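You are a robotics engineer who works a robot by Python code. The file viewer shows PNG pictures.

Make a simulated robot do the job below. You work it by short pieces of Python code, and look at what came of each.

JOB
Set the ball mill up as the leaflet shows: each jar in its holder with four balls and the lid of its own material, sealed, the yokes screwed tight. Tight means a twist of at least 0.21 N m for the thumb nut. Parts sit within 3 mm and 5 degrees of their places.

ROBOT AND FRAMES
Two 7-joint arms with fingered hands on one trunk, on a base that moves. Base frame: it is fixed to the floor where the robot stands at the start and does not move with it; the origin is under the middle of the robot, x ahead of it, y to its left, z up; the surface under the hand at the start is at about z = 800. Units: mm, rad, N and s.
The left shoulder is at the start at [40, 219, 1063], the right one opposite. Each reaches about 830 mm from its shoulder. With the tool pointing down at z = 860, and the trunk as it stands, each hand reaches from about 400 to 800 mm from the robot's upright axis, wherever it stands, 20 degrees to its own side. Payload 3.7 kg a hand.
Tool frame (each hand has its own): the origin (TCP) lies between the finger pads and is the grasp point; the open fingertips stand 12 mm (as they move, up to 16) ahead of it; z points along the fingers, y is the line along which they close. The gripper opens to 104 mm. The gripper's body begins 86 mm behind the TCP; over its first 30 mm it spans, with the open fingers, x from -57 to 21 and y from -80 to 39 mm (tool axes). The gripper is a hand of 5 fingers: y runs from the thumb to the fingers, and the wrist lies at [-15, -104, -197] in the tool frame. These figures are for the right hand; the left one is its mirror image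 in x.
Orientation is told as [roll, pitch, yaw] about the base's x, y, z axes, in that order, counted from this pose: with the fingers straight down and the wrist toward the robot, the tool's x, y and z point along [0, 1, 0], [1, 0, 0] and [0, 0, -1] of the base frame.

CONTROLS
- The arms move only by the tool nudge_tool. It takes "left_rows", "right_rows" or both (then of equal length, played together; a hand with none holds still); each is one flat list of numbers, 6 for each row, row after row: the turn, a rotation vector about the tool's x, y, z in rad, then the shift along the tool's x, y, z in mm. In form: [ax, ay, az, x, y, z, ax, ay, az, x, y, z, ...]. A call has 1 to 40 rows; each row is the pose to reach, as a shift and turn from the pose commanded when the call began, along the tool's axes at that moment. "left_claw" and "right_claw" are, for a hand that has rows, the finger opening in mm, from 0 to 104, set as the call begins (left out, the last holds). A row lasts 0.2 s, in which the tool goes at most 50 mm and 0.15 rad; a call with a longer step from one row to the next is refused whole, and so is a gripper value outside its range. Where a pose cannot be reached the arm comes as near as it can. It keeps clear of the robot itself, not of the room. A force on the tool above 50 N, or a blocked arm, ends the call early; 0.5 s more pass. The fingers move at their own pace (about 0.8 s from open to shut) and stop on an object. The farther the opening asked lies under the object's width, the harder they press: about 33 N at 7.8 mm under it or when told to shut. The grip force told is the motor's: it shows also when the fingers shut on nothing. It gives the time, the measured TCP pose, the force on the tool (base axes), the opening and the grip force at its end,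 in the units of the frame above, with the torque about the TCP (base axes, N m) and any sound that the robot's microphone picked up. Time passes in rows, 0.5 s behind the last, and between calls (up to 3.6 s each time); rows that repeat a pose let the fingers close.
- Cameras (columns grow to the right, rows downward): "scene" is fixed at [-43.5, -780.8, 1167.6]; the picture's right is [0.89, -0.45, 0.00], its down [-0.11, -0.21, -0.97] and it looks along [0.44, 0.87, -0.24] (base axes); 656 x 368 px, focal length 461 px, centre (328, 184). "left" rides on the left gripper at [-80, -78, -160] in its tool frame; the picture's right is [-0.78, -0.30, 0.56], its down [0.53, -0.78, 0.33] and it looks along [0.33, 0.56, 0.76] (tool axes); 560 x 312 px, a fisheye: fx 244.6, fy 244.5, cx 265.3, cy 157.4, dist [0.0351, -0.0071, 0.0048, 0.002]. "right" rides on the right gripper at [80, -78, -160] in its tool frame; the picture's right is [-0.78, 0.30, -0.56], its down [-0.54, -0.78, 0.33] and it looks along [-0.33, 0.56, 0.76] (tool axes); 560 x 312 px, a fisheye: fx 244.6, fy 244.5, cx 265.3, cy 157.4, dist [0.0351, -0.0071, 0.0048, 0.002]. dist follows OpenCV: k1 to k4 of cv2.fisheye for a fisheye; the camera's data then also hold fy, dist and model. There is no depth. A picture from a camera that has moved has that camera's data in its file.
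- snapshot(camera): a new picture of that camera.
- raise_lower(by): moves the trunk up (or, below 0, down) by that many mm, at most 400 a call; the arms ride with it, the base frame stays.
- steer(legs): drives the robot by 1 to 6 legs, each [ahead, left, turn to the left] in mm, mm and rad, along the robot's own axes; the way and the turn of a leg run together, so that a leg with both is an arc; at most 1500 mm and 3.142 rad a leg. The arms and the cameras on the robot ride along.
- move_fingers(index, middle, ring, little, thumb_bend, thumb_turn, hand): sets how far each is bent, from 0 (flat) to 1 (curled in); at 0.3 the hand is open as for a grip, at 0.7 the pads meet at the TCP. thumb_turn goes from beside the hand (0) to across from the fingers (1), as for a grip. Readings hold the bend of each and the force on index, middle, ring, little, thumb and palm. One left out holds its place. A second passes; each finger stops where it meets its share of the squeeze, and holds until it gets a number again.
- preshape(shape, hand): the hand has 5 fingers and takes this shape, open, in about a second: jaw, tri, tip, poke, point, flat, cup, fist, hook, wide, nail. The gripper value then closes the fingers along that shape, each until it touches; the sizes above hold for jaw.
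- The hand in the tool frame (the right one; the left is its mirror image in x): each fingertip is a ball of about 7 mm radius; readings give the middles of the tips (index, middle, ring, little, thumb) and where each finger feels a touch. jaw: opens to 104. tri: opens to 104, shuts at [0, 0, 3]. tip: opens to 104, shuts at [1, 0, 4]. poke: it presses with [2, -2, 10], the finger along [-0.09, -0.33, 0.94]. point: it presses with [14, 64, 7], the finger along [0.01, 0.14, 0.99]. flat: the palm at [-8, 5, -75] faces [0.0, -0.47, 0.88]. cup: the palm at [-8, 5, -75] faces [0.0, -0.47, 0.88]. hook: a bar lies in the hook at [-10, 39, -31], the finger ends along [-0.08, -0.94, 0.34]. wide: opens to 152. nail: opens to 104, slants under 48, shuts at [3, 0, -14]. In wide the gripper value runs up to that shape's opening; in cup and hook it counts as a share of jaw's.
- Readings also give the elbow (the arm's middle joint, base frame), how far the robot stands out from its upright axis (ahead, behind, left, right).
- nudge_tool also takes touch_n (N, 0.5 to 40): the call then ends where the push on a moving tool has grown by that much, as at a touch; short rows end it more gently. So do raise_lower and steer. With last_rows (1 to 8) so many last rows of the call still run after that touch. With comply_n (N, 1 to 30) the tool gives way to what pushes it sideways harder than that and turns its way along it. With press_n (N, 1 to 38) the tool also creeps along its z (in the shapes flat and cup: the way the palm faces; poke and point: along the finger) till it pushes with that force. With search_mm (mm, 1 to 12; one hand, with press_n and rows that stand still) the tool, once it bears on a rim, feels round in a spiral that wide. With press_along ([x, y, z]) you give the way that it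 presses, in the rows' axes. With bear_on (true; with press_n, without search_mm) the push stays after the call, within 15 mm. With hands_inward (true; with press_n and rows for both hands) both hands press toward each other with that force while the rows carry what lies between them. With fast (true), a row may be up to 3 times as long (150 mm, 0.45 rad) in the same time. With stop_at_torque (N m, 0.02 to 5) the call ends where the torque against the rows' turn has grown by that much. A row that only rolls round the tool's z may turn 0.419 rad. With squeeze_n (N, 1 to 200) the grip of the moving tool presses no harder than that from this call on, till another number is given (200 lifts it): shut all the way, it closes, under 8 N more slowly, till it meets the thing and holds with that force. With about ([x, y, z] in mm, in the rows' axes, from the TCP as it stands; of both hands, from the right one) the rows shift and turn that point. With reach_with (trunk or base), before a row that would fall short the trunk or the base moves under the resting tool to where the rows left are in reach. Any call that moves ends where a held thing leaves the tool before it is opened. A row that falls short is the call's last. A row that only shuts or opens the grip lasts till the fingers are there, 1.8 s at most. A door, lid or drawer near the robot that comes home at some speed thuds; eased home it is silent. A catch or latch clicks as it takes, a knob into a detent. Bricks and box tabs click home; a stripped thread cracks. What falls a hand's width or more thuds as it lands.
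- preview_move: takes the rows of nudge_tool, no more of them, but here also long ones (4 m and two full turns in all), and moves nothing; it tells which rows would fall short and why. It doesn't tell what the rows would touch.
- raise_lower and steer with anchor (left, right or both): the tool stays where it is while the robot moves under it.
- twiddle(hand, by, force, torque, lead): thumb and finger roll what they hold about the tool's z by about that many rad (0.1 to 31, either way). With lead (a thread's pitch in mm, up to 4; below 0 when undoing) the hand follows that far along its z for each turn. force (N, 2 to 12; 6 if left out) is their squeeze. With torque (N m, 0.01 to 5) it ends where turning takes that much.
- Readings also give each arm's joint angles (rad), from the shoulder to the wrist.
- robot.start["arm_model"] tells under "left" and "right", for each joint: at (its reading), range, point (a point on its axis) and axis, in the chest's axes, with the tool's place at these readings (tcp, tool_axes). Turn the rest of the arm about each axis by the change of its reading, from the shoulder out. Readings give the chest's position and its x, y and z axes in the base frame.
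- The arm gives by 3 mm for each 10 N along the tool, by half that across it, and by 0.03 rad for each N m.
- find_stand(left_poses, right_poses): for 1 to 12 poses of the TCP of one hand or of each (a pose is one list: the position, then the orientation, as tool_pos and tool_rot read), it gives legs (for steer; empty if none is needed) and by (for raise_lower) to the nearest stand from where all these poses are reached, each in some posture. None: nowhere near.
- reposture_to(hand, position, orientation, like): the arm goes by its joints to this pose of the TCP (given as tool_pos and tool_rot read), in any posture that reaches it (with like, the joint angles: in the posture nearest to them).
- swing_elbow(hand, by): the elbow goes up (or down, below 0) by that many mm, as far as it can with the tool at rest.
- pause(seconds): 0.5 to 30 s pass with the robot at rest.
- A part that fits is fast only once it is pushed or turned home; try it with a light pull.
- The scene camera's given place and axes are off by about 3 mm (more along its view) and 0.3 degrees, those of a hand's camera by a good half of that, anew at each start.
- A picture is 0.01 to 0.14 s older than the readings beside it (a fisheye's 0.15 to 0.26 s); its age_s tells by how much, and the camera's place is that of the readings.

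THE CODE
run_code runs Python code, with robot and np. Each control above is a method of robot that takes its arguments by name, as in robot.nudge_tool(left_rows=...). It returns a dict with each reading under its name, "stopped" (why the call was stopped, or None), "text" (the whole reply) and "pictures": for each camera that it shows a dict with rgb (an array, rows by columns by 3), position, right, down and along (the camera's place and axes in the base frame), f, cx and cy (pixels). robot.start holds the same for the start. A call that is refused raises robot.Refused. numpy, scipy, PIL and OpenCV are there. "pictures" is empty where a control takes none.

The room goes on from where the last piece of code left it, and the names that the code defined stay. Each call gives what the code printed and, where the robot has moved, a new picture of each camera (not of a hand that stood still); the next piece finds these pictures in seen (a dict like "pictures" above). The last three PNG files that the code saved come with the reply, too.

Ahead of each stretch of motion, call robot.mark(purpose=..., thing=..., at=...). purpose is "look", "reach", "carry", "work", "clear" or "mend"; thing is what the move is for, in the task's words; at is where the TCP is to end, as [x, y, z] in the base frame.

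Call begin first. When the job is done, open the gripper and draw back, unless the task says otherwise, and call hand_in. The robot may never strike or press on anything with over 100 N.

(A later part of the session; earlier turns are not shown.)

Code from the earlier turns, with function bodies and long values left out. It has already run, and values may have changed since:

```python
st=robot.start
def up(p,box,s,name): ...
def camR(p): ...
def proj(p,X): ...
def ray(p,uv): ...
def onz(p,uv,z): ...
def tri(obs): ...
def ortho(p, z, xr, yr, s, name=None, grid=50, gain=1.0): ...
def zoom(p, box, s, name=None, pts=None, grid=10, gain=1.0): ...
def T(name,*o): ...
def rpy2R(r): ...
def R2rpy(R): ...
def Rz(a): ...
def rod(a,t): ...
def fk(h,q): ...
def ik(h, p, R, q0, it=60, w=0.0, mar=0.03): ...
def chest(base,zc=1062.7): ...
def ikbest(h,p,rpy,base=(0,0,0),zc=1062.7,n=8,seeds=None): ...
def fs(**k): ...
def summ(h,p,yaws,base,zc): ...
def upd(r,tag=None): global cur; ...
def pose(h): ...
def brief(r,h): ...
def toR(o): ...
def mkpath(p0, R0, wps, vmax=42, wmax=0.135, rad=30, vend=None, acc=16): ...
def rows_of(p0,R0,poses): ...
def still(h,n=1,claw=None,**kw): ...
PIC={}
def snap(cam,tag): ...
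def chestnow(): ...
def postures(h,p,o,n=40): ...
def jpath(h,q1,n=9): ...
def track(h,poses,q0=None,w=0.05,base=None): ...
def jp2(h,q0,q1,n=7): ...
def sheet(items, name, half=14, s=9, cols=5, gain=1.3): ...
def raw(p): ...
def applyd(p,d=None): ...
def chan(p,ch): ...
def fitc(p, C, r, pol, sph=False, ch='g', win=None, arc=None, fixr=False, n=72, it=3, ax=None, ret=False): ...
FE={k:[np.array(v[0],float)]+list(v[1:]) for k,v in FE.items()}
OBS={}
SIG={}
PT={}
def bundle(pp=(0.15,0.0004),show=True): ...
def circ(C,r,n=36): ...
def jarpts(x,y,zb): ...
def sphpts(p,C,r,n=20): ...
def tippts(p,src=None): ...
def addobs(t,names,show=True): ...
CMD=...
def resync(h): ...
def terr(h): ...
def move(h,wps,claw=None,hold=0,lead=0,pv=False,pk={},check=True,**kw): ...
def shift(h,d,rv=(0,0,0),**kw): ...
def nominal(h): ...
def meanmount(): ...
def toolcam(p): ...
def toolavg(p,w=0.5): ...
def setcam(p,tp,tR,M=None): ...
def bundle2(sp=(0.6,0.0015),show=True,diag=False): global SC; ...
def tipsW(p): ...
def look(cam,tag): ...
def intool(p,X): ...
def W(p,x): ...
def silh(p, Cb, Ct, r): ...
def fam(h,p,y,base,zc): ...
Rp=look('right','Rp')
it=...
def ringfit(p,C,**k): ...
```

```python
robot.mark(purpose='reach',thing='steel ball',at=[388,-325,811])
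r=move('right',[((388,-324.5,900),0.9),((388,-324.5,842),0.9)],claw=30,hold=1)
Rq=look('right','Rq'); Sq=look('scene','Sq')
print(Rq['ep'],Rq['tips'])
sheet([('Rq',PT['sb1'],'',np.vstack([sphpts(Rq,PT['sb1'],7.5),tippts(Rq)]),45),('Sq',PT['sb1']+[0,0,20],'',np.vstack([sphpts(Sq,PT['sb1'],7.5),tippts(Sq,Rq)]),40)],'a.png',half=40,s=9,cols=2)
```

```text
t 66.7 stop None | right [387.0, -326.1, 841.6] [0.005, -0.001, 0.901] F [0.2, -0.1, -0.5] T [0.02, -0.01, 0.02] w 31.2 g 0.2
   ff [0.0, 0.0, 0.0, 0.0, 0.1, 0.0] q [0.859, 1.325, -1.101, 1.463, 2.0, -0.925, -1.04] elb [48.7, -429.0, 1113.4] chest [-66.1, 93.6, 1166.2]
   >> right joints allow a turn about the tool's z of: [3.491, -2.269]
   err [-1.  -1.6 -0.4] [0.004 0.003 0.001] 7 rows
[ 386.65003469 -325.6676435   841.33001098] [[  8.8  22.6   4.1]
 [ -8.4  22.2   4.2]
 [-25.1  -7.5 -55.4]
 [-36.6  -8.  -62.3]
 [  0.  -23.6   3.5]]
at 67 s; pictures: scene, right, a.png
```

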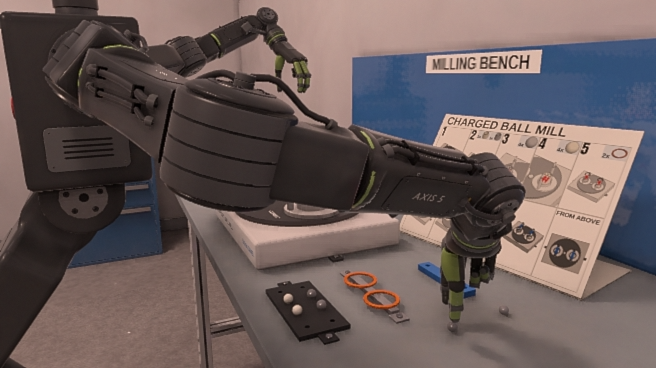

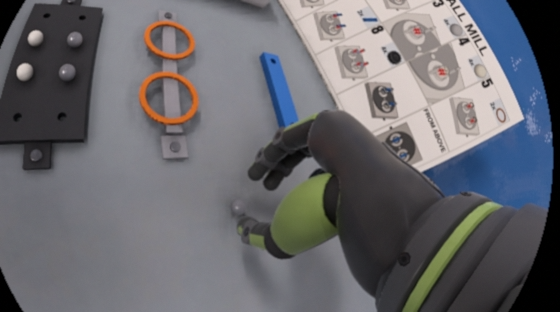

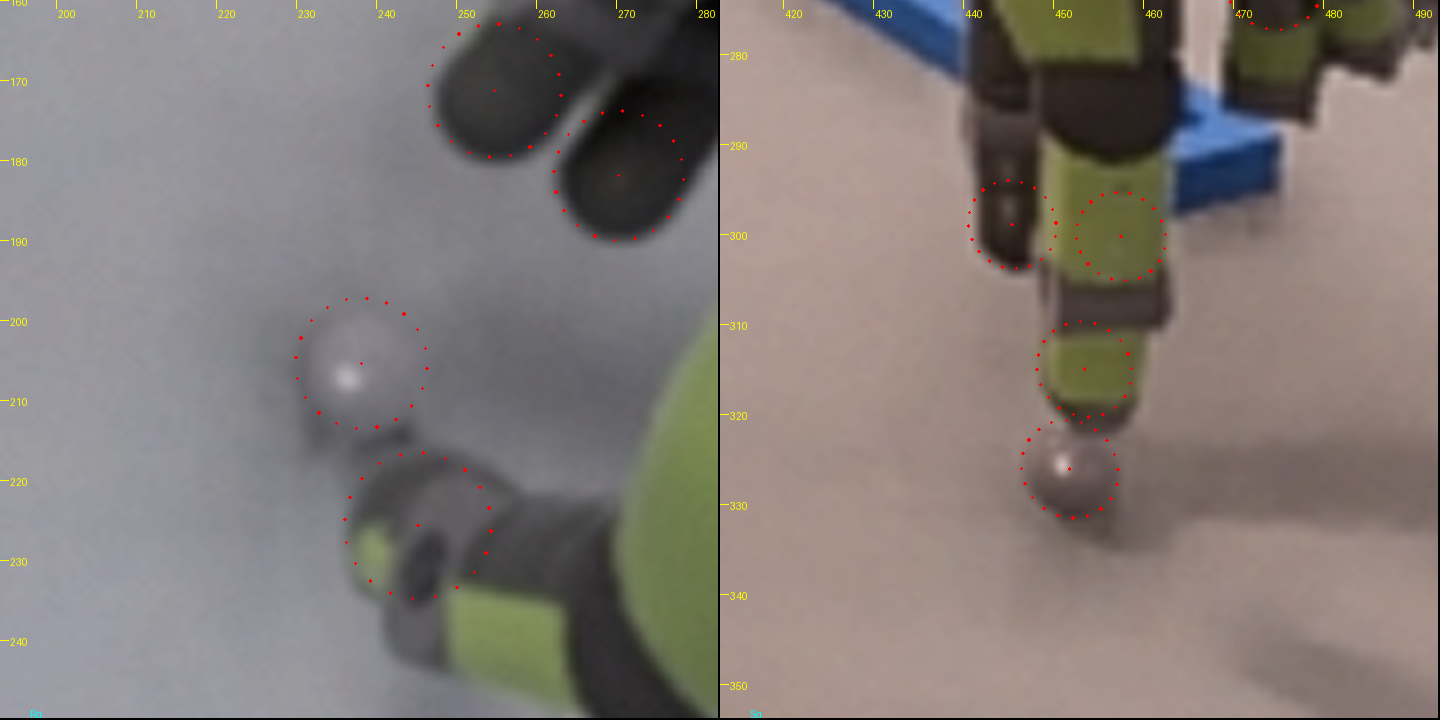

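```python
p,R=CMD['right']
r=move('right',[(p+[0.6,-0.6,-15],None),(p+[0.6,-0.6,-35],None)],touch_n=2.5,pk=dict(vmax=5,acc=5))
print(r['right_fingertips'])
Rr=look('right','Rr'); Sr=look('scene','Sr')
sheet([('Rr',PT['sb1'],'',np.vstack([sphpts(Rr,PT['sb1'],7.5),tippts(Rr)]),45),('Sr',PT['sb1']+[0,0,10],'',np.vstack([sphpts(Sr,PT['sb1'],7.5),tippts(Sr,Rr)]),30)],'a.png',half=35,s=9,cols=2)
```

```text
t 69.0 stop stopped in row 8 (right hand): the force on the tool changed by as much as was asked; the commanded pose now lies on the row's line, as far along as the tool got | right [387.2, -324.5, 812.4] [0.004, 0.0, 0.9] F [-0.2, 1.0, 1.8] T [0.0, -0.02, -0.01] w 31.5 g 0.0
   ff [0.1, 0.4, 0.1, 0.0, 0.4, 0.0] q [0.806, 1.286, -1.105, 1.419, 2.007, -0.878, -1.087] elb [50.7, -423.1, 1098.8] chest [-66.1, 93.6, 1166.2]
   >> right_touch: [-, [-13.2, 19.0, 12.1], -, -, [2.9, -27.1, 11.8]] / right joints allow a turn about the tool's z of: [0.524, -2.094] / stopped in row 8 (right hand): the force on the tool changed by as much as was asked; the commanded pose now lies on the row's line, as far along as the tool got
   err [-1.4  0.6  5.4] [0.002 0.003 0.   ] 8 rows
   (resynced)
[[8.8, 22.6, 4.1], [-8.4, 22.2, 4.2], [-25.1, -7.5, -55.4], [-36.6, -8.0, -62.3], [0.0, -23.6, 3.5]]
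at 69 s; pictures: scene, right, a.png
```

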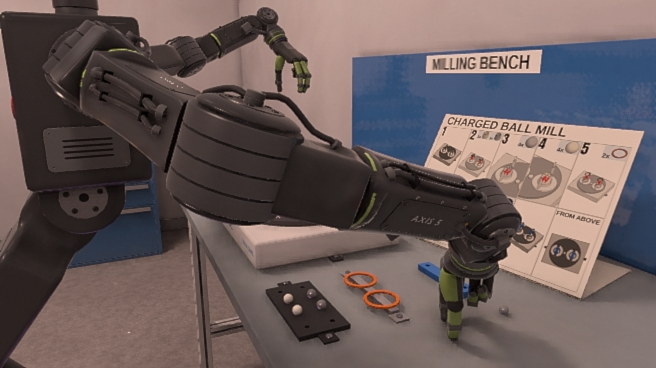

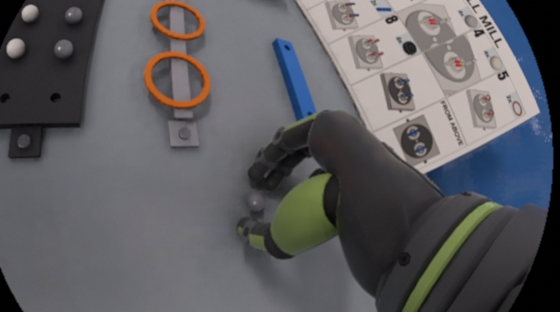

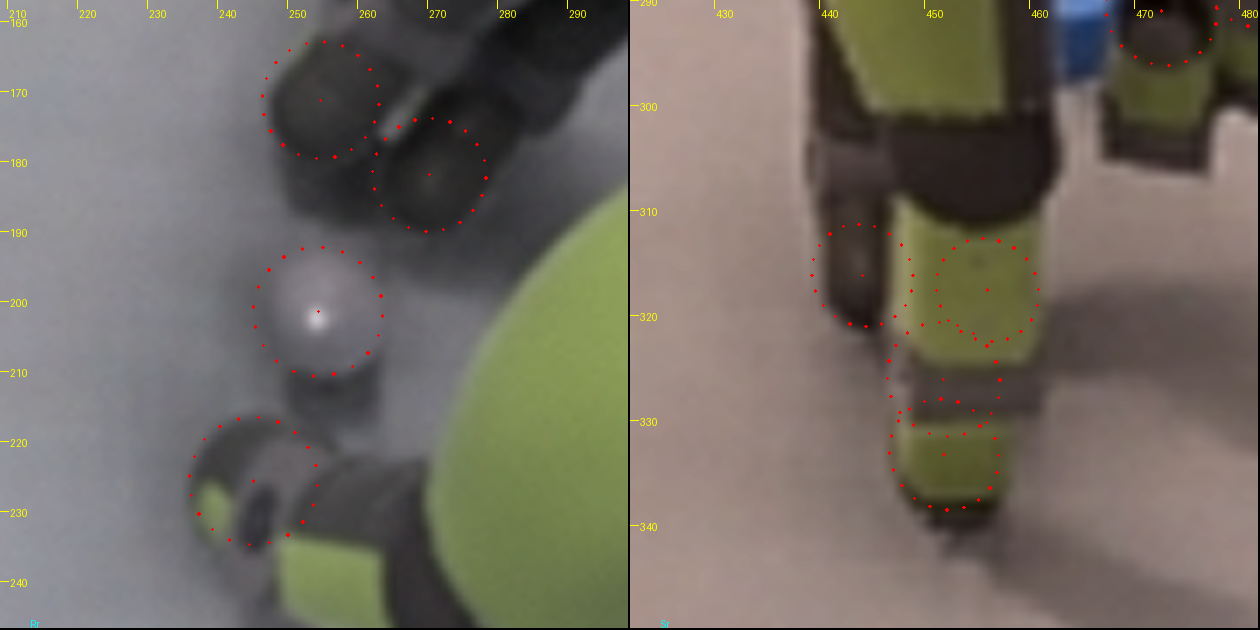

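```python
r=shift('right',(0,0,0.5),claw=0,squeeze_n=3,hold=3)
print(r['right_fingertips'])
Rr=look('right','Rr'); Sr=look('scene','Sr')
sheet([('Rr',PT['sb1'],'',np.vstack([sphpts(Rr,PT['sb1'],7.5),tippts(Rr)]),45),('Sr',PT['sb1']+[0,0,10],'',np.vstack([sphpts(Sr,PT['sb1'],7.5),tippts(Sr,Rr)]),30)],'a.png',half=35,s=9,cols=2)
```

```text
t 70.3 stop None | right [387.1, -324.1, 812.9] [0.004, 0.0, 0.9] F [1.1, -0.2, 1.7] T [0.04, -0.02, 0.03] w 8.5 g 2.9
   ff [2.0, 0.1, 0.0, 0.0, 0.7, 0.0] q [0.806, 1.288, -1.105, 1.422, 2.007, -0.878, -1.087] elb [52.9, -426.2, 1102.4] chest [-66.1, 93.8, 1166.2]
   >> left_mean force: [-0.04, -0.19, 0.19] / right_mean force: [-0.22, -0.28, 1.42] / right_touch: [[5.2, 7.4, 10.2], -, -, -, [0.3, -11.0, 4.6]] / right joints allow a turn about the tool's z of: [0.524, -2.094]
   err [-0.1  0.4  0. ] [ 0.  0. -0.] 4 rows
[[8.1, 6.9, 4.4], [-9.1, 10.0, 3.7], [-25.1, -7.5, -55.4], [-36.6, -8.0, -62.3], [0.3, -17.7, 3.8]]
at 70 s; pictures: scene, right, a.png
```

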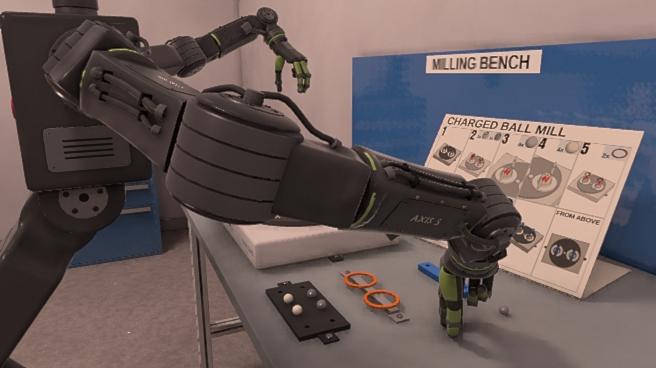

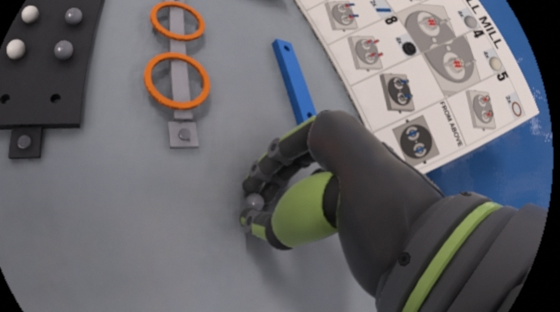

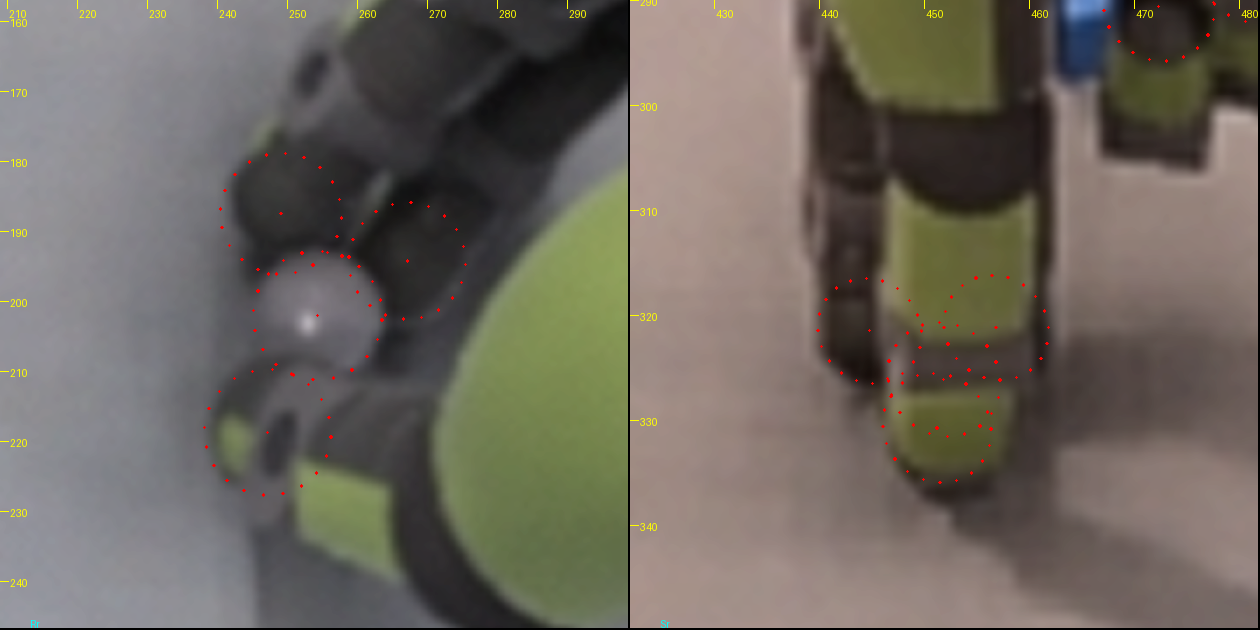

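```python
def go(h,poses,claw=None,check=False,**kw):
    p0,R0=CMD[h]; rows=rows_of(p0,R0,poses)
    if check:
        r=robot.preview_move(**{h+'_rows':rows})
        if 'every row is in reach' not in r['text']: raise RuntimeError('NOT MOVED: '+r['text'])
    a={h+'_rows':rows}
    if claw is not None: a[h+'_claw']=claw
    r=robot.nudge_tool(**a,**kw); upd(r); brief(r,h); CMD[h]=poses[-1]
    e=terr(h); print('   err',e[0].round(1),e[1].round(3),len(poses),'rows')
    if r['stopped'] or 'press_n' in kw or 'comply_n' in kw or 'out of reach' in r['text']: resync(h); print('   (resynced)')
    return r
robot.mark(purpose='carry',thing='steel ball',at=[371,263,943])
p,R=CMD['right']
r=go('right',[(p+[0,0,z],R) for z in (1.2,1.2,1.5,4,12,25,35)],claw=0,squeeze_n=3.5)
print(r['right_fingertips'])
Rr=look('right','Rr')
B=W(Rr,(0,-2,4.5))
sheet([('Rr',B,'',np.vstack([sphpts(Rr,B,7.5),tippts(Rr)]),45)],'a.png',half=35,s=9,cols=2)
```

```text
t 72.1 stop None | right [387.8, -325.9, 846.2] [0.002, 0.0, 0.9] F [0.3, -0.2, -0.5] T [0.04, -0.01, -0.02] w 7.7 g 3.2
   ff [1.8, 2.2, 0.0, 0.0, 3.1, 0.0] q [0.85, 1.33, -1.077, 1.471, 1.99, -0.937, -1.028] elb [46.0, -431.4, 1111.9] chest [-66.1, 93.6, 1166.2]
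   >> right_touch: [[3.9, 3.3, 3.4], [-6.4, 5.1, 4.4], -, -, [-1.1, -9.6, 3.9]] / right joints allow a turn about the tool's z of: [3.491, -2.269]
   err [ 0.6 -1.4 -1.7] [-0.001 -0.002 -0.   ] 7 rows
[[8.3, 8.6, 3.7], [-8.7, 8.8, 3.8], [-24.9, -7.5, -59.7], [-35.8, -6.7, -66.3], [0.1, -15.2, 2.7]]
at 72 s; pictures: scene, right, a.png
```

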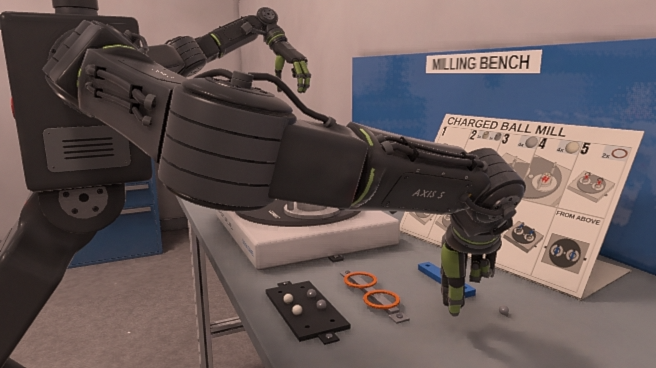

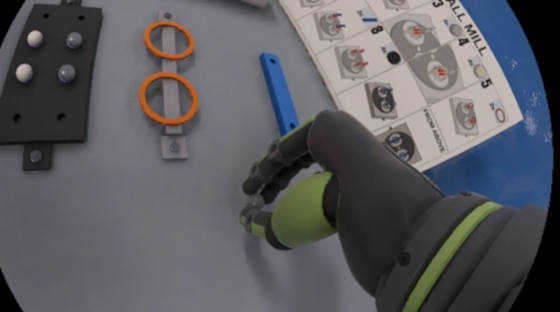

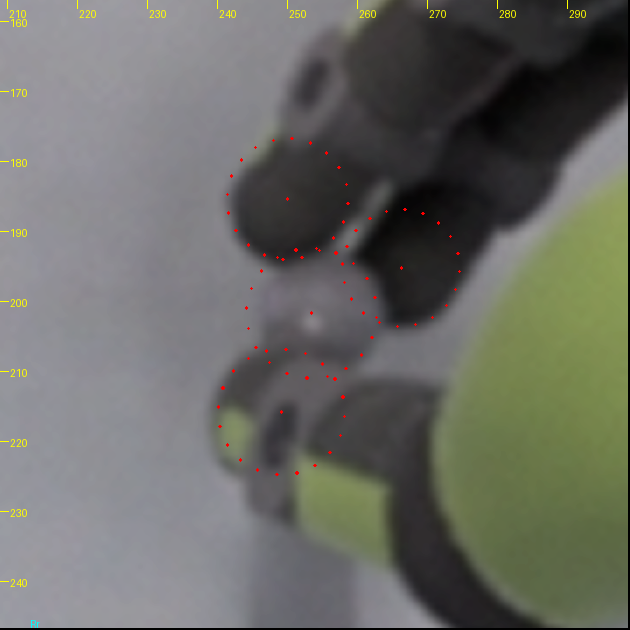

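```python
def ydir(y): return np.array([np.cos(y),np.sin(y),0])
def xdir(y): return np.array([-np.sin(y),np.cos(y),0])
JS=np.array([371.1,263.4,929]); JC=np.array([364.7,103.2,929.])
def tojar(J,y=2.1,z=944,first=None):
    t=J+2*ydir(y); p,R=CMD['right']
    wp=[((p[0],p[1],first),R)] if first else []
    if J[1]>200: return wp+[((350,-20,1020),None),((t[0]-3,t[1]-25,1020),y),((t[0],t[1],985),y),((t[0],t[1],z),y)]
    return wp+[((340,-20,1000),None),((t[0]-3,t[1]-20,1015),y),((t[0],t[1],980),y),((t[0],t[1],z),y)]
wp=tojar(JS)
for q,e,er,el in track('right',mkpath(*CMD['right'],wp))[::3]: print(q.round(2),round(e,1),el.round())
r=move('right',wp,hold=1,pk=dict(vmax=45,acc=14))
Rs=look('right','Rs'); Ls=look('left','Ls'); Ss=look('scene','Ss')
JP=jarpts(JS[0],JS[1],876)[36:]
sheet([('Rs',JS,'',JP,60),('Ls',JS,'',JP,30),('Ss',JS,'',JP,30)],'a.png',half=27,s=9,cols=3)
```

```text
[ 0.86  1.33 -1.07  1.5   1.97 -0.95 -1.  ] 0.0 [  49. -430. 1113.]
[ 0.96  1.27 -1.03  1.73  1.86 -1.08 -0.84] 0.0 [  69. -424. 1112.]
[ 1.13  1.07 -1.02  1.87  1.81 -1.27 -0.67] 0.0 [ 129. -396. 1105.]
[ 1.31  0.75 -1.06  1.84  1.82 -1.39 -0.57] 0.0 [ 211. -331. 1113.]
[ 1.39  0.36 -1.16  1.57  1.81 -1.41 -0.67] 0.0 [ 273. -220. 1121.]
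[ 1.47 -0.07 -1.22  1.08  1.84 -1.46 -0.96] 0.0 [ 287.  -85. 1140.]
[ 1.37 -0.14 -1.29  0.98  1.78 -1.37 -1.05] 0.0 [ 279.  -63. 1108.]
t 77.0 stop None | right [369.9, 264.0, 942.1] [-0.002, 0.0, 2.097] F [1.1, -0.1, -0.1] T [0.0, -0.04, 0.02] w 7.0 g 2.9
   ff [1.2, 2.2, 0.0, 0.1, 2.9, 0.1] q [1.442, -0.105, -1.438, 1.009, 1.936, -1.279, -1.068] elb [282.3, -73.8, 1127.3] chest [-64.4, 95.3, 1167.0]
   >> right_touch: [[5.6, 4.1, 4.5], [-5.7, 4.8, 4.0], -, -, [0.2, -8.4, 3.5]] / right joints allow a turn about the tool's z of: [2.618, -0.349]
   err [-0.2 -1.1 -1.9] [ 0.001 -0.002 -0.003] 20 rows
at 77 s; pictures: scene, right, a.png
```

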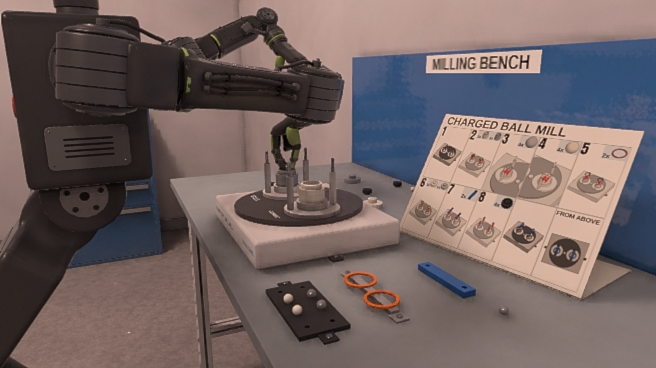

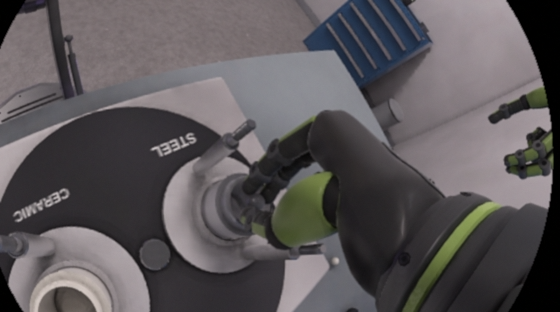

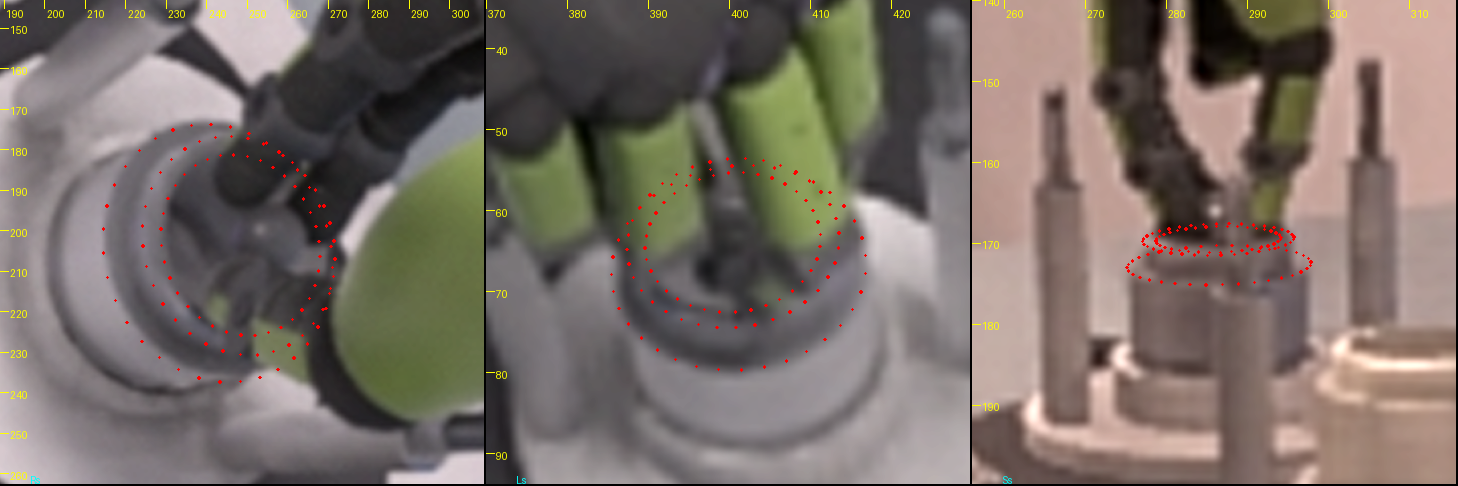

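```python
def release_to(h,wps,claw=30,n=3,**k):
    p,R=CMD[h]; p1=p+[0,0,1.5]
    return go(h,[(p1,R)]*n+mkpath(p1,R,wps,vmax=45,acc=14)+[None][:0],claw=claw,check=True,**k)
def fromjar(h):
    p,R=CMD[h]; return [((p[0],p[1],985),R),((p[0]-3,p[1]-25,1020),R),((360,-20,1020),None)] if p[1]>200 else [((p[0],p[1],980),R),((p[0]-3,p[1]-20,1015),R),((350,-20,1000),None)]
robot.mark(purpose='clear',thing='steel ball',at=[371,263,985])
r=shift('right',(0,0,1.5),claw=30,hold=1)
robot.mark(purpose='reach',thing='steel ball',at=[491,-324,814])
t=PT['sb2']+1.5*ydir(0.7)
r=move('right',fromjar('right')+[((t[0]-10,t[1]+15,890),0.7),((t[0],t[1],840),0.7)],hold=1,pk=dict(vmax=45,acc=14))
Rt=look('right','Rt'); Lt=look('left','Lt'); St=look('scene','St')
sheet([('Rt',PT['sb2'],'',np.vstack([sphpts(Rt,PT['sb2'],7.5)]),25),('St',PT['sb2']+[0,0,20],'',np.vstack([sphpts(St,PT['sb2'],7.5),tippts(St,Rt)]),30),('Lt',JS,'',None,60)],'a.png',half=27,s=9,cols=3)
```

```text
t 77.9 stop None | right [371.3, 263.8, 943.3] [-0.002, 0.002, 2.097] F [-0.9, 0.5, 0.5] T [0.03, -0.01, 0.0] w 27.5 g 0.1
   ff [0.1, 0.3, 0.0, 0.0, 0.0, 0.0] q [1.443, -0.108, -1.436, 1.004, 1.937, -1.285, -1.07] elb [282.4, -74.0, 1130.7] chest [-64.6, 95.5, 1167.0]
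   >> right joints allow a turn about the tool's z of: [2.618, -0.349]
   err [ 1.2 -1.3 -2.2] [-0.001 -0.003 -0.003] 2 rows
t 82.2 stop None | right [493.5, -325.9, 839.7] [-0.005, -0.003, 0.704] F [0.0, 1.0, -0.3] T [0.0, 0.02, -0.02] w 30.4 g 0.1
   ff [0.0, 0.1, 0.1, 0.0, 0.0, 0.0] q [1.215, 1.056, -1.443, 1.089, 2.018, -0.857, -0.923] elb [137.3, -393.4, 1112.9] chest [-65.6, 92.9, 1166.9]
   >> right joints allow a turn about the tool's z of: [0.349, -0.524]
   err [ 1.1 -2.6 -0.3] [-0.002 -0.006  0.004] 20 rows
at 82 s; pictures: scene, right, a.png
```

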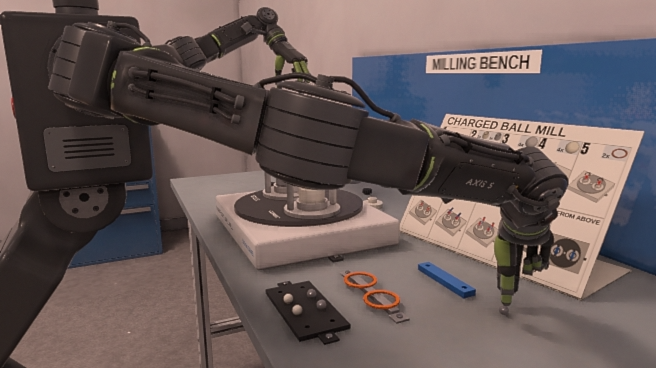

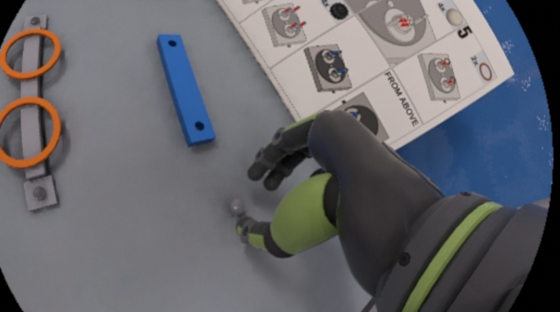

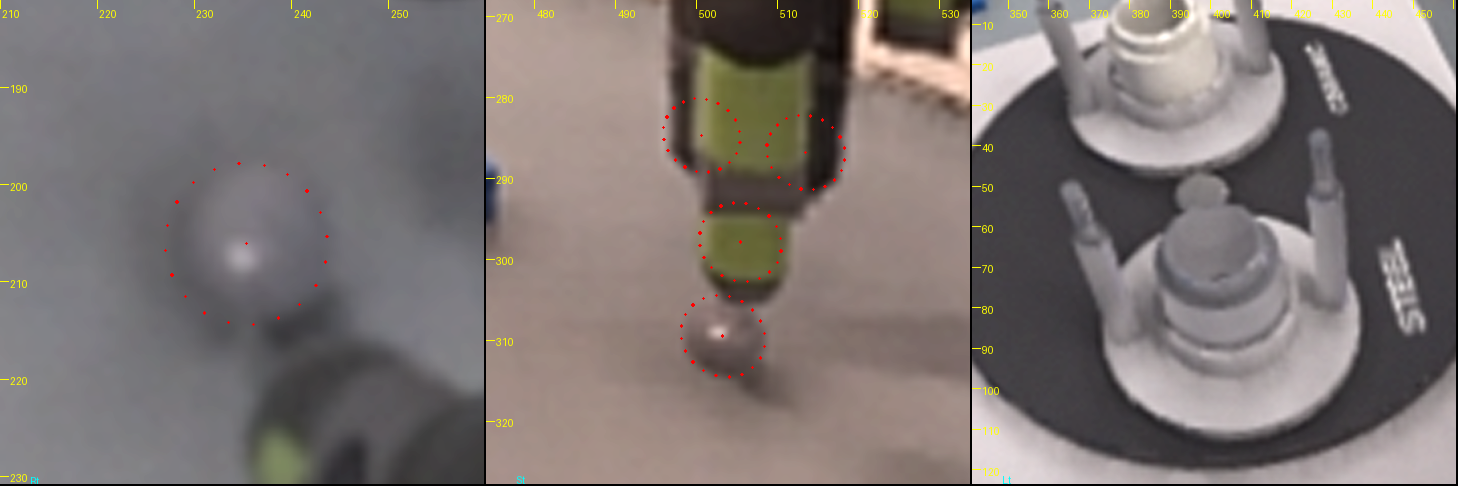

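```python
def pickball(h,B,y,zs=800.3,pic=None):
    p,R=CMD[h]; e=(pic['ep'] if pic is not None else pose(h)[0]); d=B+1.0*ydir(y)-e; d[2]=0
    dz=zs+12-e[2]
    r=move(h,[(p+d+[0,0,dz*0.45],None),(p+d+[0,0,dz-4],None)],touch_n=2.0,pk=dict(vmax=5,acc=5),check=False)
    print('   off',(B+1.0*ydir(y)-pose(h)[0]).round(1))
    if abs(pose(h)[0][2]-zs-12)>3.5: raise RuntimeError('unexpected height')
    p,R=CMD[h]; up=1.5 if r['stopped'] else 3.0
    r=go(h,[(p+[0,0,z],R) for z in (up,up,up,up,up,up+0.5,up+3,12,25,35)],claw=0,squeeze_n=3.5)
    print(r[h+'_fingertips']); return r
r=pickball('right',np.array([491.6,-324.4,807.5]),0.7,pic=Rt)
```

```text
t 84.3 stop stopped in row 7 (right hand): the force on the tool changed by as much as was asked; the commanded pose now lies on the row's line, as far along as the tool got | right [492.9, -324.6, 809.9] [-0.005, -0.003, 0.702] F [0.0, 0.2, -0.1] T [0.01, 0.06, 0.0] w 30.3 g 0.0
   ff [0.1, 0.0, 0.1, 0.0, 0.8, 0.0] q [1.152, 1.025, -1.422, 1.045, 2.035, -0.822, -0.972] elb [137.9, -385.8, 1091.3] chest [-65.7, 93.0, 1166.8]
   >> right_touch: [-, -, -, -, [3.5, -25.5, 12.1]] / right joints allow a turn about the tool's z of: [0.349, -0.524] / stopped in row 7 (right hand): the force on the tool changed by as much as was asked; the commanded pose now lies on the row's line, as far along as the tool got
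   err [ 1.4 -2.3  1. ] [-0.002 -0.006  0.002] 7 rows
   (resynced)
   off [-0.5  0.8 -2.4]
t 87.4 stop None | right [494.4, -322.5, 847.1] [-0.006, -0.003, 0.704] F [0.6, -0.8, 0.7] T [-0.02, 0.01, 0.0] w 5.9 g 3.0
   ff [2.8, 1.2, 0.0, 0.0, 3.5, 0.0] q [1.213, 1.063, -1.415, 1.114, 1.983, -0.871, -0.89] elb [137.4, -394.6, 1108.2] chest [-65.6, 92.9, 1166.9]
   >> right_touch: [[6.7, 4.8, 4.7], [-4.1, 4.0, 5.2], -, -, [-0.1, -7.4, 4.8]] / right joints allow a turn about the tool's z of: [2.967, -0.698]
   err [1.5 2.1 2.2] [-0.001 -0.001  0.002] 10 rows
[[8.9, 9.0, 5.0], [-9.1, 7.8, 3.7], [-25.0, -6.1, -60.8], [-36.3, -7.4, -67.6], [0.7, -12.7, 3.2]]
at 87 s; pictures: scene, right
```

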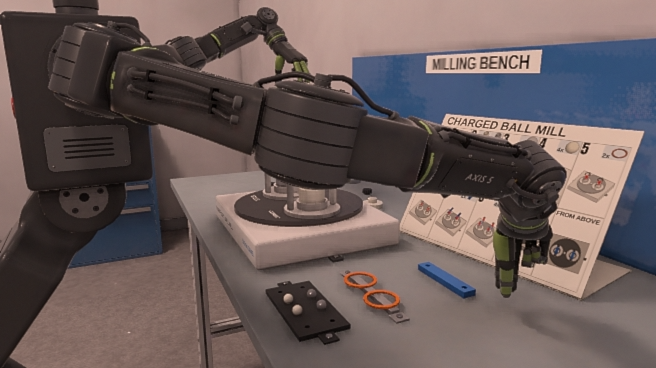

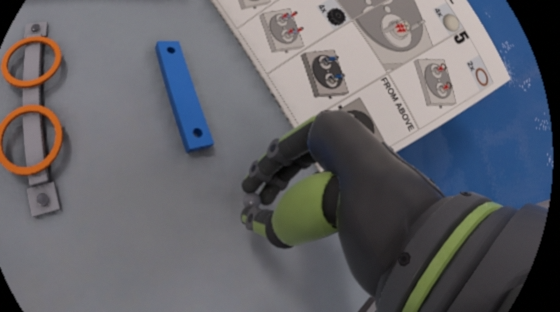

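```python
def after(h,r,poses,p0,kw):
    CMD[h]=poses[-1]; e=terr(h); print('   err',e[0].round(1),e[1].round(3),len(poses),'rows')
    if r['stopped'] and 'lies on the row' in r['stopped']:
        P=np.array([p0]+[a for a,b in poses]); m=pose(h)[0]; best=None
        for i in range(len(P)-1):
            v=P[i+1]-P[i]; t=np.clip((m-P[i])@v/(v@v+1e-9),0,1); x=P[i]+t*v; d=np.linalg.norm(x-m)
            if best is None or d<best[0]: best=(d,x,poses[i][1])
        CMD[h]=best[1:]
    elif r['stopped'] or 'comply_n' in kw or 'search_mm' in kw or 'out of reach' in r['text']: resync(h); print('   (resynced)')
    elif 'press_n' in kw:
        p,R=CMD[h]; a=R[:,2]; CMD[h]=(p+a*((pose(h)[0]-p)@a),R)
def go(h,poses,claw=None,check=False,**kw):
    p0,R0=CMD[h]; rows=rows_of(p0,R0,poses)
    if check:
        r=robot.preview_move(**{h+'_rows':rows})
        if 'every row is in reach' not in r['text']: raise RuntimeError('NOT MOVED: '+r['text'])
    a={h+'_rows':rows}
    if claw is not None: a[h+'_claw']=claw
    r=robot.nudge_tool(**a,**kw); upd(r); brief(r,h); after(h,r,poses,p0,kw); return r
def move(h,wps,claw=None,hold=0,lead=0,pv=False,pk={},check=True,**kw):
    p0,R0=CMD[h]; ps=[(p0,R0)]*lead+mkpath(p0,R0,wps,**pk); ps+=[ps[-1]]*hold
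    if pv:
        r=robot.preview_move(**{h+'_rows':rows_of(p0,R0,ps)}); print(len(ps),'rows:',r['text']); return r
    return go(h,ps,claw,check,**kw)
def still(h,n=1,claw=None,**kw): return go(h,[CMD[h]]*n,claw,**kw)
def brief(r,h):
    print('t',r.get('time_s'),'stop',(r.get('stopped') or '')[:70],'|',h,r[h+'_tool_pos'],r[h+'_tool_rot'],'F',r[h+'_wrist_force'],'T',r[h+'_torque'],'w',r[h+'_width'],'g',r[h+'_gripper_force'])
    print('   ff',r[h+'_finger forces'],'q',r[h+'_joint angles'],'elb',r[h+'_elbow'])
    ex=[l for l in r['text'].split('\n') if l.split(':')[0] not in st and l.strip() and not l.startswith('stopped in row') and not l.startswith(('left' if h=='right' else 'right')+'_mean')]
    if ex: print('   >>',' / '.join(ex))
CMD['right']=(CMD['right'][0]+[0,1.7,0],toR(0.7))
FAST=dict(vmax=45,acc=14)
def dropball(h,J,wp):
    r=move(h,wp,hold=1,pk=FAST)
    if r['stopped'] or r[h+'_width']<3 or np.linalg.norm((pose(h)[0]-J)[:2])>7: raise RuntimeError('check before release')
    robot.mark(purpose='clear',thing='ball',at=[float(J[0]),float(J[1]),985])
    return shift(h,(0,0,1.5),claw=28,hold=1)
robot.mark(purpose='carry',thing='steel ball',at=[371,263,944])
dropball('right',JS,tojar(JS,z=945.5))
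robot.mark(purpose='reach',thing='steel ball',at=[243,-192,820])
t=PT['ts2']+1.0*ydir(2.1)
r=move('right',fromjar('right')[:2]+[((300,-40,1020),None),((t[0]+3,t[1]+12,900),2.1),((t[0],t[1],846),2.1)],hold=1,pk=FAST)
Ru=look('right','Ru'); Su=look('scene','Su'); Lu=look('left','Lu')
it=addobs('Ru',['tc1','tc2','ts1','ts2']); print(Ru['ep']); sheet(it,'a.png',half=14,s=9)
```

```text
t 92.6 stop  | right [369.8, 265.0, 947.1] [0.004, 0.003, 2.1] F [0.6, 0.0, -0.1] T [-0.01, -0.01, 0.01] w 4.8 g 3.2
   ff [2.9, 1.2, 0.0, 0.1, 3.3, 0.0] q [1.475, -0.108, -1.489, 1.0, 1.997, -1.262, -1.079] elb [283.9, -74.2, 1141.1]
   >> right_touch: [[6.4, 4.5, 5.7], [-5.0, 3.5, 5.5], -, -, [0.0, -8.4, 5.7]] / right joints allow a turn about the tool's z of: [2.618, -0.349]
   err [-0.3 -0.1  1.6] [-0.005  0.002 -0.   ] 20 rows
t 93.5 stop  | right [369.1, 264.9, 948.9] [0.004, 0.003, 2.1] F [0.1, 0.0, -0.9] T [0.04, -0.02, -0.01] w 24.5 g 0.0
   ff [0.0, 0.0, 0.1, 0.1, 0.0, 0.0] q [1.478, -0.11, -1.487, 1.0, 1.997, -1.264, -1.075] elb [283.5, -71.7, 1141.1]
   >> right joints allow a turn about the tool's z of: [2.618, -0.349]
   err [-1.  -0.2  1.9] [-0.005  0.002 -0.   ] 2 rows
t 98.2 stop  | right [242.4, -189.5, 847.6] [0.003, 0.005, 2.1] F [0.5, -0.1, 0.0] T [0.03, 0.02, -0.04] w 26.9 g 0.1
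   ff [0.0, 0.0, 0.1, 0.2, 0.0, 0.1] q [1.161, 1.293, -1.494, 1.916, 2.019, -1.293, -1.634] elb [70.1, -426.7, 1124.4]
   >> right joints allow a turn about the tool's z of: [1.222, -2.269]
   err [-0.   1.7  1.6] [-0.006  0.    -0.   ] 18 rows
Ru tc1 [ 203.8 -149.5  814.5] 7.5 0.1 1.0
Ru tc2 [ 202.4 -189.5  814.9] 7.5 0.06 1.0
Ru ts1 [ 243.8 -150.6  814.3] 8.0 0.2 0.62
Ru ts2 [ 242.2 -190.8  814.3] 7.6 0.12 1.0
[ 241.7185518  -189.60546099  848.57016786]
at 98 s; pictures: scene, right, a.png
```

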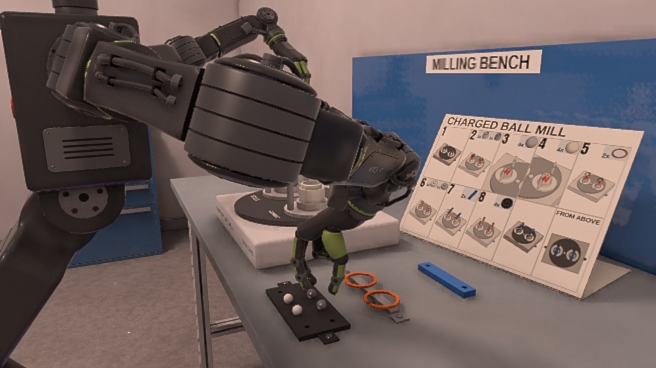

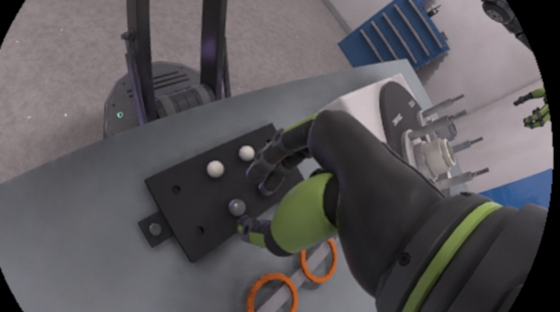

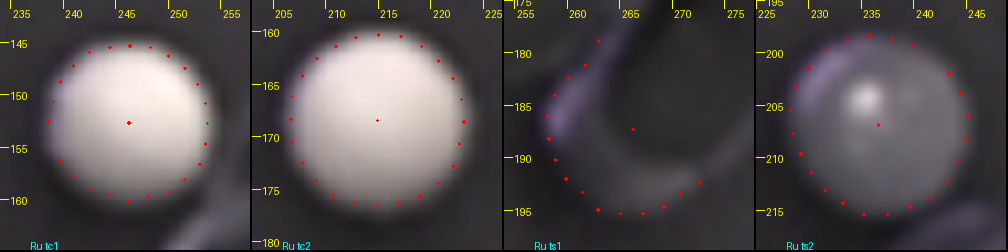

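```python
OBS.pop(('Ru','ts1'))
def pickball(h,B,y,zs=800.3,pic=None,up=1.3):
    p,R=CMD[h]; e=(pic['ep'] if pic is not None else pose(h)[0]); d=B+1.0*ydir(y)-e; d[2]=0
    dz=zs+12-e[2]
    r=move(h,[(p+d+[0,0,dz*0.45],None),(p+d+[0,0,dz-4.5],None)],touch_n=2.0,pk=dict(vmax=5,acc=5),check=False)
    print('   off',(B+1.0*ydir(y)-pose(h)[0]).round(1))
    if abs(pose(h)[0][2]-zs-12)>3.5: raise RuntimeError('unexpected height')
    p,R=CMD[h]; up=up if r['stopped'] else up+1.5
    r=go(h,[(p+[0,0,z],R) for z in (up,up,up,up,up+0.3,up+1,up+3,12,25,35)],claw=0,squeeze_n=3.5)
    print(r[h+'_fingertips']); return r
r=pickball('right',np.array([242.2,-190.8,814]),2.1,zs=807.7,pic=Ru,up=0.6)
```

```text
t 100.4 stop stopped in row 8 (right hand): the force on the tool changed by as muc | right [242.3, -191.7, 820.2] [0.003, 0.003, 2.1] F [0.3, -0.1, 0.0] T [0.02, 0.03, 0.03] w 26.9 g 0.1
   ff [0.3, 0.0, 0.1, 0.0, 0.1, 0.1] q [1.133, 1.267, -1.552, 1.874, 1.998, -1.23, -1.686] elb [74.2, -424.9, 1118.0]
   >> right_touch: [[12.8, 21.9, 11.9], -, -, -, -] / right joints allow a turn about the tool's z of: [1.222, -2.269]
   err [-0.1 -0.1  7.6] [-0.004  0.001 -0.   ] 8 rows
   off [-0.6  1.8 -6.2]
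t 103.5 stop  | right [244.2, -190.7, 855.4] [0.001, 0.005, 2.099] F [-0.3, -0.2, 0.3] T [-0.06, 0.01, 0.01] w 4.0 g 2.9
   ff [2.7, 1.2, 0.0, 0.0, 3.5, 0.1] q [1.185, 1.297, -1.503, 1.918, 2.028, -1.302, -1.632] elb [66.7, -431.4, 1130.2]
   >> right_touch: [[4.8, 3.6, 5.4], [-4.9, 3.7, 5.0], -, -, [-0.1, -9.1, 5.5]] / right joints allow a turn about the tool's z of: [1.222, -2.269]
   err [1.8 0.9 0.2] [-0.005 -0.002 -0.001] 10 rows
[[8.8, 6.6, 4.8], [-7.8, 7.8, 4.2], [-25.1, -5.7, -61.2], [-36.4, -7.0, -67.6], [0.2, -14.3, 3.6]]
at 103 s; pictures: scene, right
```

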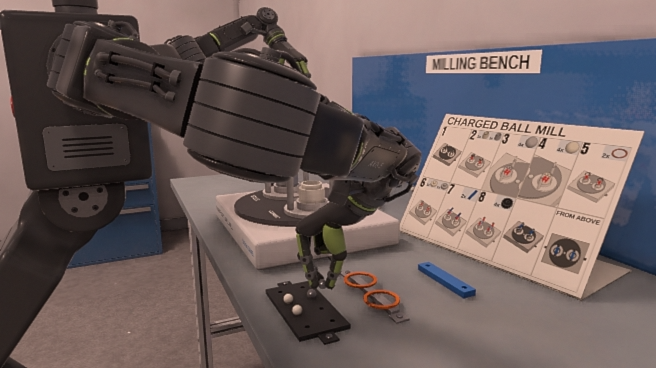

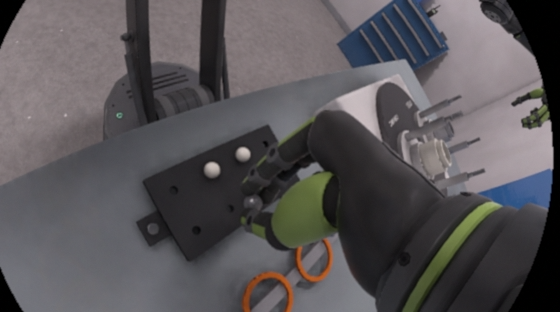

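```python
def dropball(h,J,wp):
    r=move(h,wp,hold=1,pk=FAST)
    if r['stopped'] or r[h+'_width']<1.5 or np.linalg.norm((pose(h)[0]-J)[:2])>7: raise RuntimeError('check before release')
    robot.mark(purpose='clear',thing='ball',at=[float(J[0]),float(J[1]),985])
    return shift(h,(0,0,1.5),claw=28,hold=1)
def totray(nm,tag,thing):
    t=PT[nm]+1.0*ydir(2.1); robot.mark(purpose='reach',thing=thing,at=[float(t[0]),float(t[1]),820])
    r=move('right',fromjar('right')[:2]+[((300,-40,1010),None),((t[0]+3,t[1]+12,900),2.1),((t[0],t[1],846),2.1)],hold=1,pk=FAST)
    p=look('right',tag); f=fitc(p,PT[nm],7.5,-1,sph=True,it=4); B=onz(p,f['uv'],814.0); print(nm,B.round(1),f['r'],f['res'],f['n'],'ep',p['ep'].round(1))
    sheet([(tag,B,nm,f['E'][::3],30)],'a.png',half=20,s=9); return p,B
robot.mark(purpose='carry',thing='steel ball',at=[371,263,944])
dropball('right',JS,tojar(JS,z=944.5))
Rv,B=totray('ts1','Rv','steel ball')
```

```text
t 107.5 stop  | right [371.7, 262.8, 943.0] [-0.003, 0.008, 2.097] F [0.2, -1.7, 7.2] T [-0.15, -0.05, -0.03] w 4.6 g 3.4
   ff [2.6, 1.1, 0.1, 0.0, 11.2, 0.1] q [1.48, -0.108, -1.503, 0.995, 2.005, -1.255, -1.087] elb [282.8, -72.5, 1139.3]
   >> right_touch: [[4.5, 2.1, 4.8], [-5.6, 3.9, 5.4], -, -, [1.8, -16.2, 9.7]] / right joints allow a turn about the tool's z of: [2.618, -0.349]
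   err [ 1.6 -2.3 -1.5] [-0.005 -0.007 -0.003] 18 rows
t 108.3 stop  | right [370.7, 262.1, 944.8] [-0.001, 0.006, 2.099] F [1.8, -1.4, 2.2] T [0.01, 0.01, 0.0] w 18.7 g 0.0
   ff [1.5, 0.5, 0.0, 0.0, 0.1, 0.0] q [1.478, -0.105, -1.501, 1.005, 2.004, -1.251, -1.082] elb [285.2, -73.7, 1141.6]
   >> right_touch: [[14.2, 15.1, 12.9], [-11.6, 16.2, 12.1], -, -, -] / right joints allow a turn about the tool's z of: [2.618, -0.349]
   err [ 0.6 -3.  -1.2] [-0.005 -0.004 -0.001] 2 rows
t 112.0 stop  | right [243.0, -151.1, 845.0] [0.003, 0.003, 2.1] F [0.2, -0.2, -0.8] T [0.02, 0.0, -0.03] w 27.5 g 0.0
   ff [0.1, 0.0, 0.0, 0.0, 0.1, 0.0] q [1.119, 1.211, -1.475, 1.957, 1.96, -1.234, -1.525] elb [90.7, -413.8, 1119.8]
   >> right joints allow a turn about the tool's z of: [1.745, -2.443]
   err [-1.2 -0.2 -1. ] [-0.004  0.001 -0.   ] 17 rows
ts1 [ 243.3 -152.9  814. ] 7.524183285126482 0.14094817155631123 0.9722222222222222 ep [ 242.2 -151.3  845.2]
at 112 s; pictures: scene, right, a.png
```

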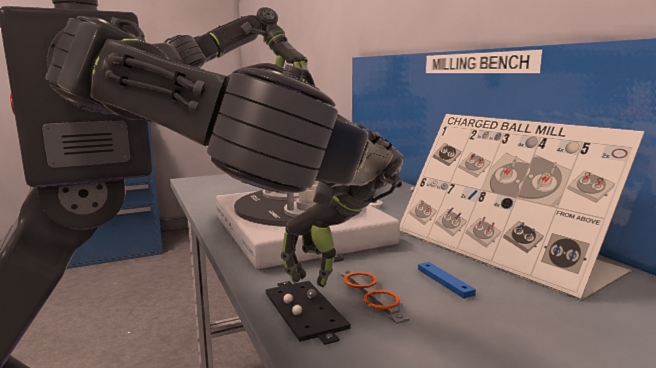

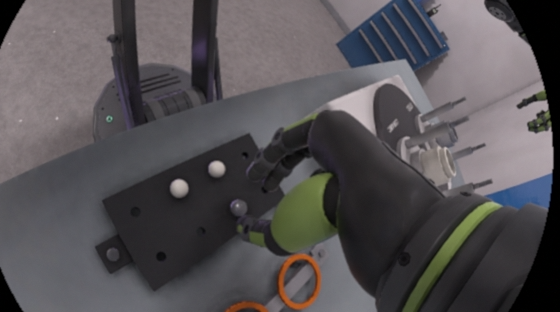

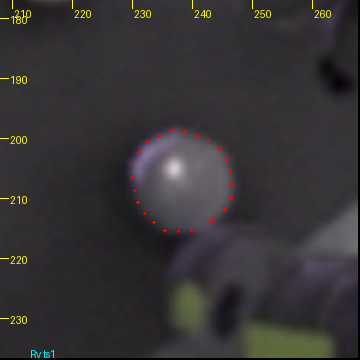

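```python
r=pickball('right',B,2.1,zs=807.7,pic=Rv,up=0.6)
Lu=look('left','Lu'); sheet([('Lu',JS,'',jarpts(JS[0],JS[1],877)[36:],70)],'a.png',half=40,s=9)
```

```text
t 114.1 stop stopped in row 7 (right hand): the force on the tool changed by as muc | right [244.5, -151.9, 820.4] [0.001, 0.005, 2.1] F [0.1, -0.5, -0.7] T [0.01, 0.03, -0.03] w 27.5 g 0.1
   ff [0.1, 0.0, 0.0, 0.0, 0.2, 0.1] q [1.072, 1.185, -1.487, 1.915, 1.932, -1.197, -1.56] elb [94.1, -415.3, 1108.4]
   >> right joints allow a turn about the tool's z of: [1.047, -2.793]
   err [-0.3 -0.2  4.4] [-0.005 -0.002 -0.   ] 7 rows
   off [-1.7 -0.1 -6.4]
t 117.2 stop  | right [247.4, -151.3, 853.8] [0.001, 0.005, 2.1] F [0.3, 0.6, 1.1] T [0.02, 0.0, 0.0] w 5.7 g 3.9
   ff [2.5, 1.9, 0.1, 0.0, 3.7, 0.0] q [1.122, 1.21, -1.443, 1.955, 1.969, -1.262, -1.513] elb [92.3, -418.2, 1118.3]
   >> right_touch: [[6.3, 6.6, 4.4], [-5.2, 6.0, 4.9], -, -, [-0.4, -6.1, 4.7]] / right joints allow a turn about the tool's z of: [1.745, -2.443]
   err [ 2.6  0.4 -1.6] [-0.005 -0.002 -0.   ] 10 rows
[[8.7, 10.4, 4.9], [-9.1, 9.3, 4.4], [-25.1, -6.3, -62.3], [-36.6, -7.1, -66.7], [0.7, -11.4, 2.6]]
at 117 s; pictures: scene, right, a.png
```

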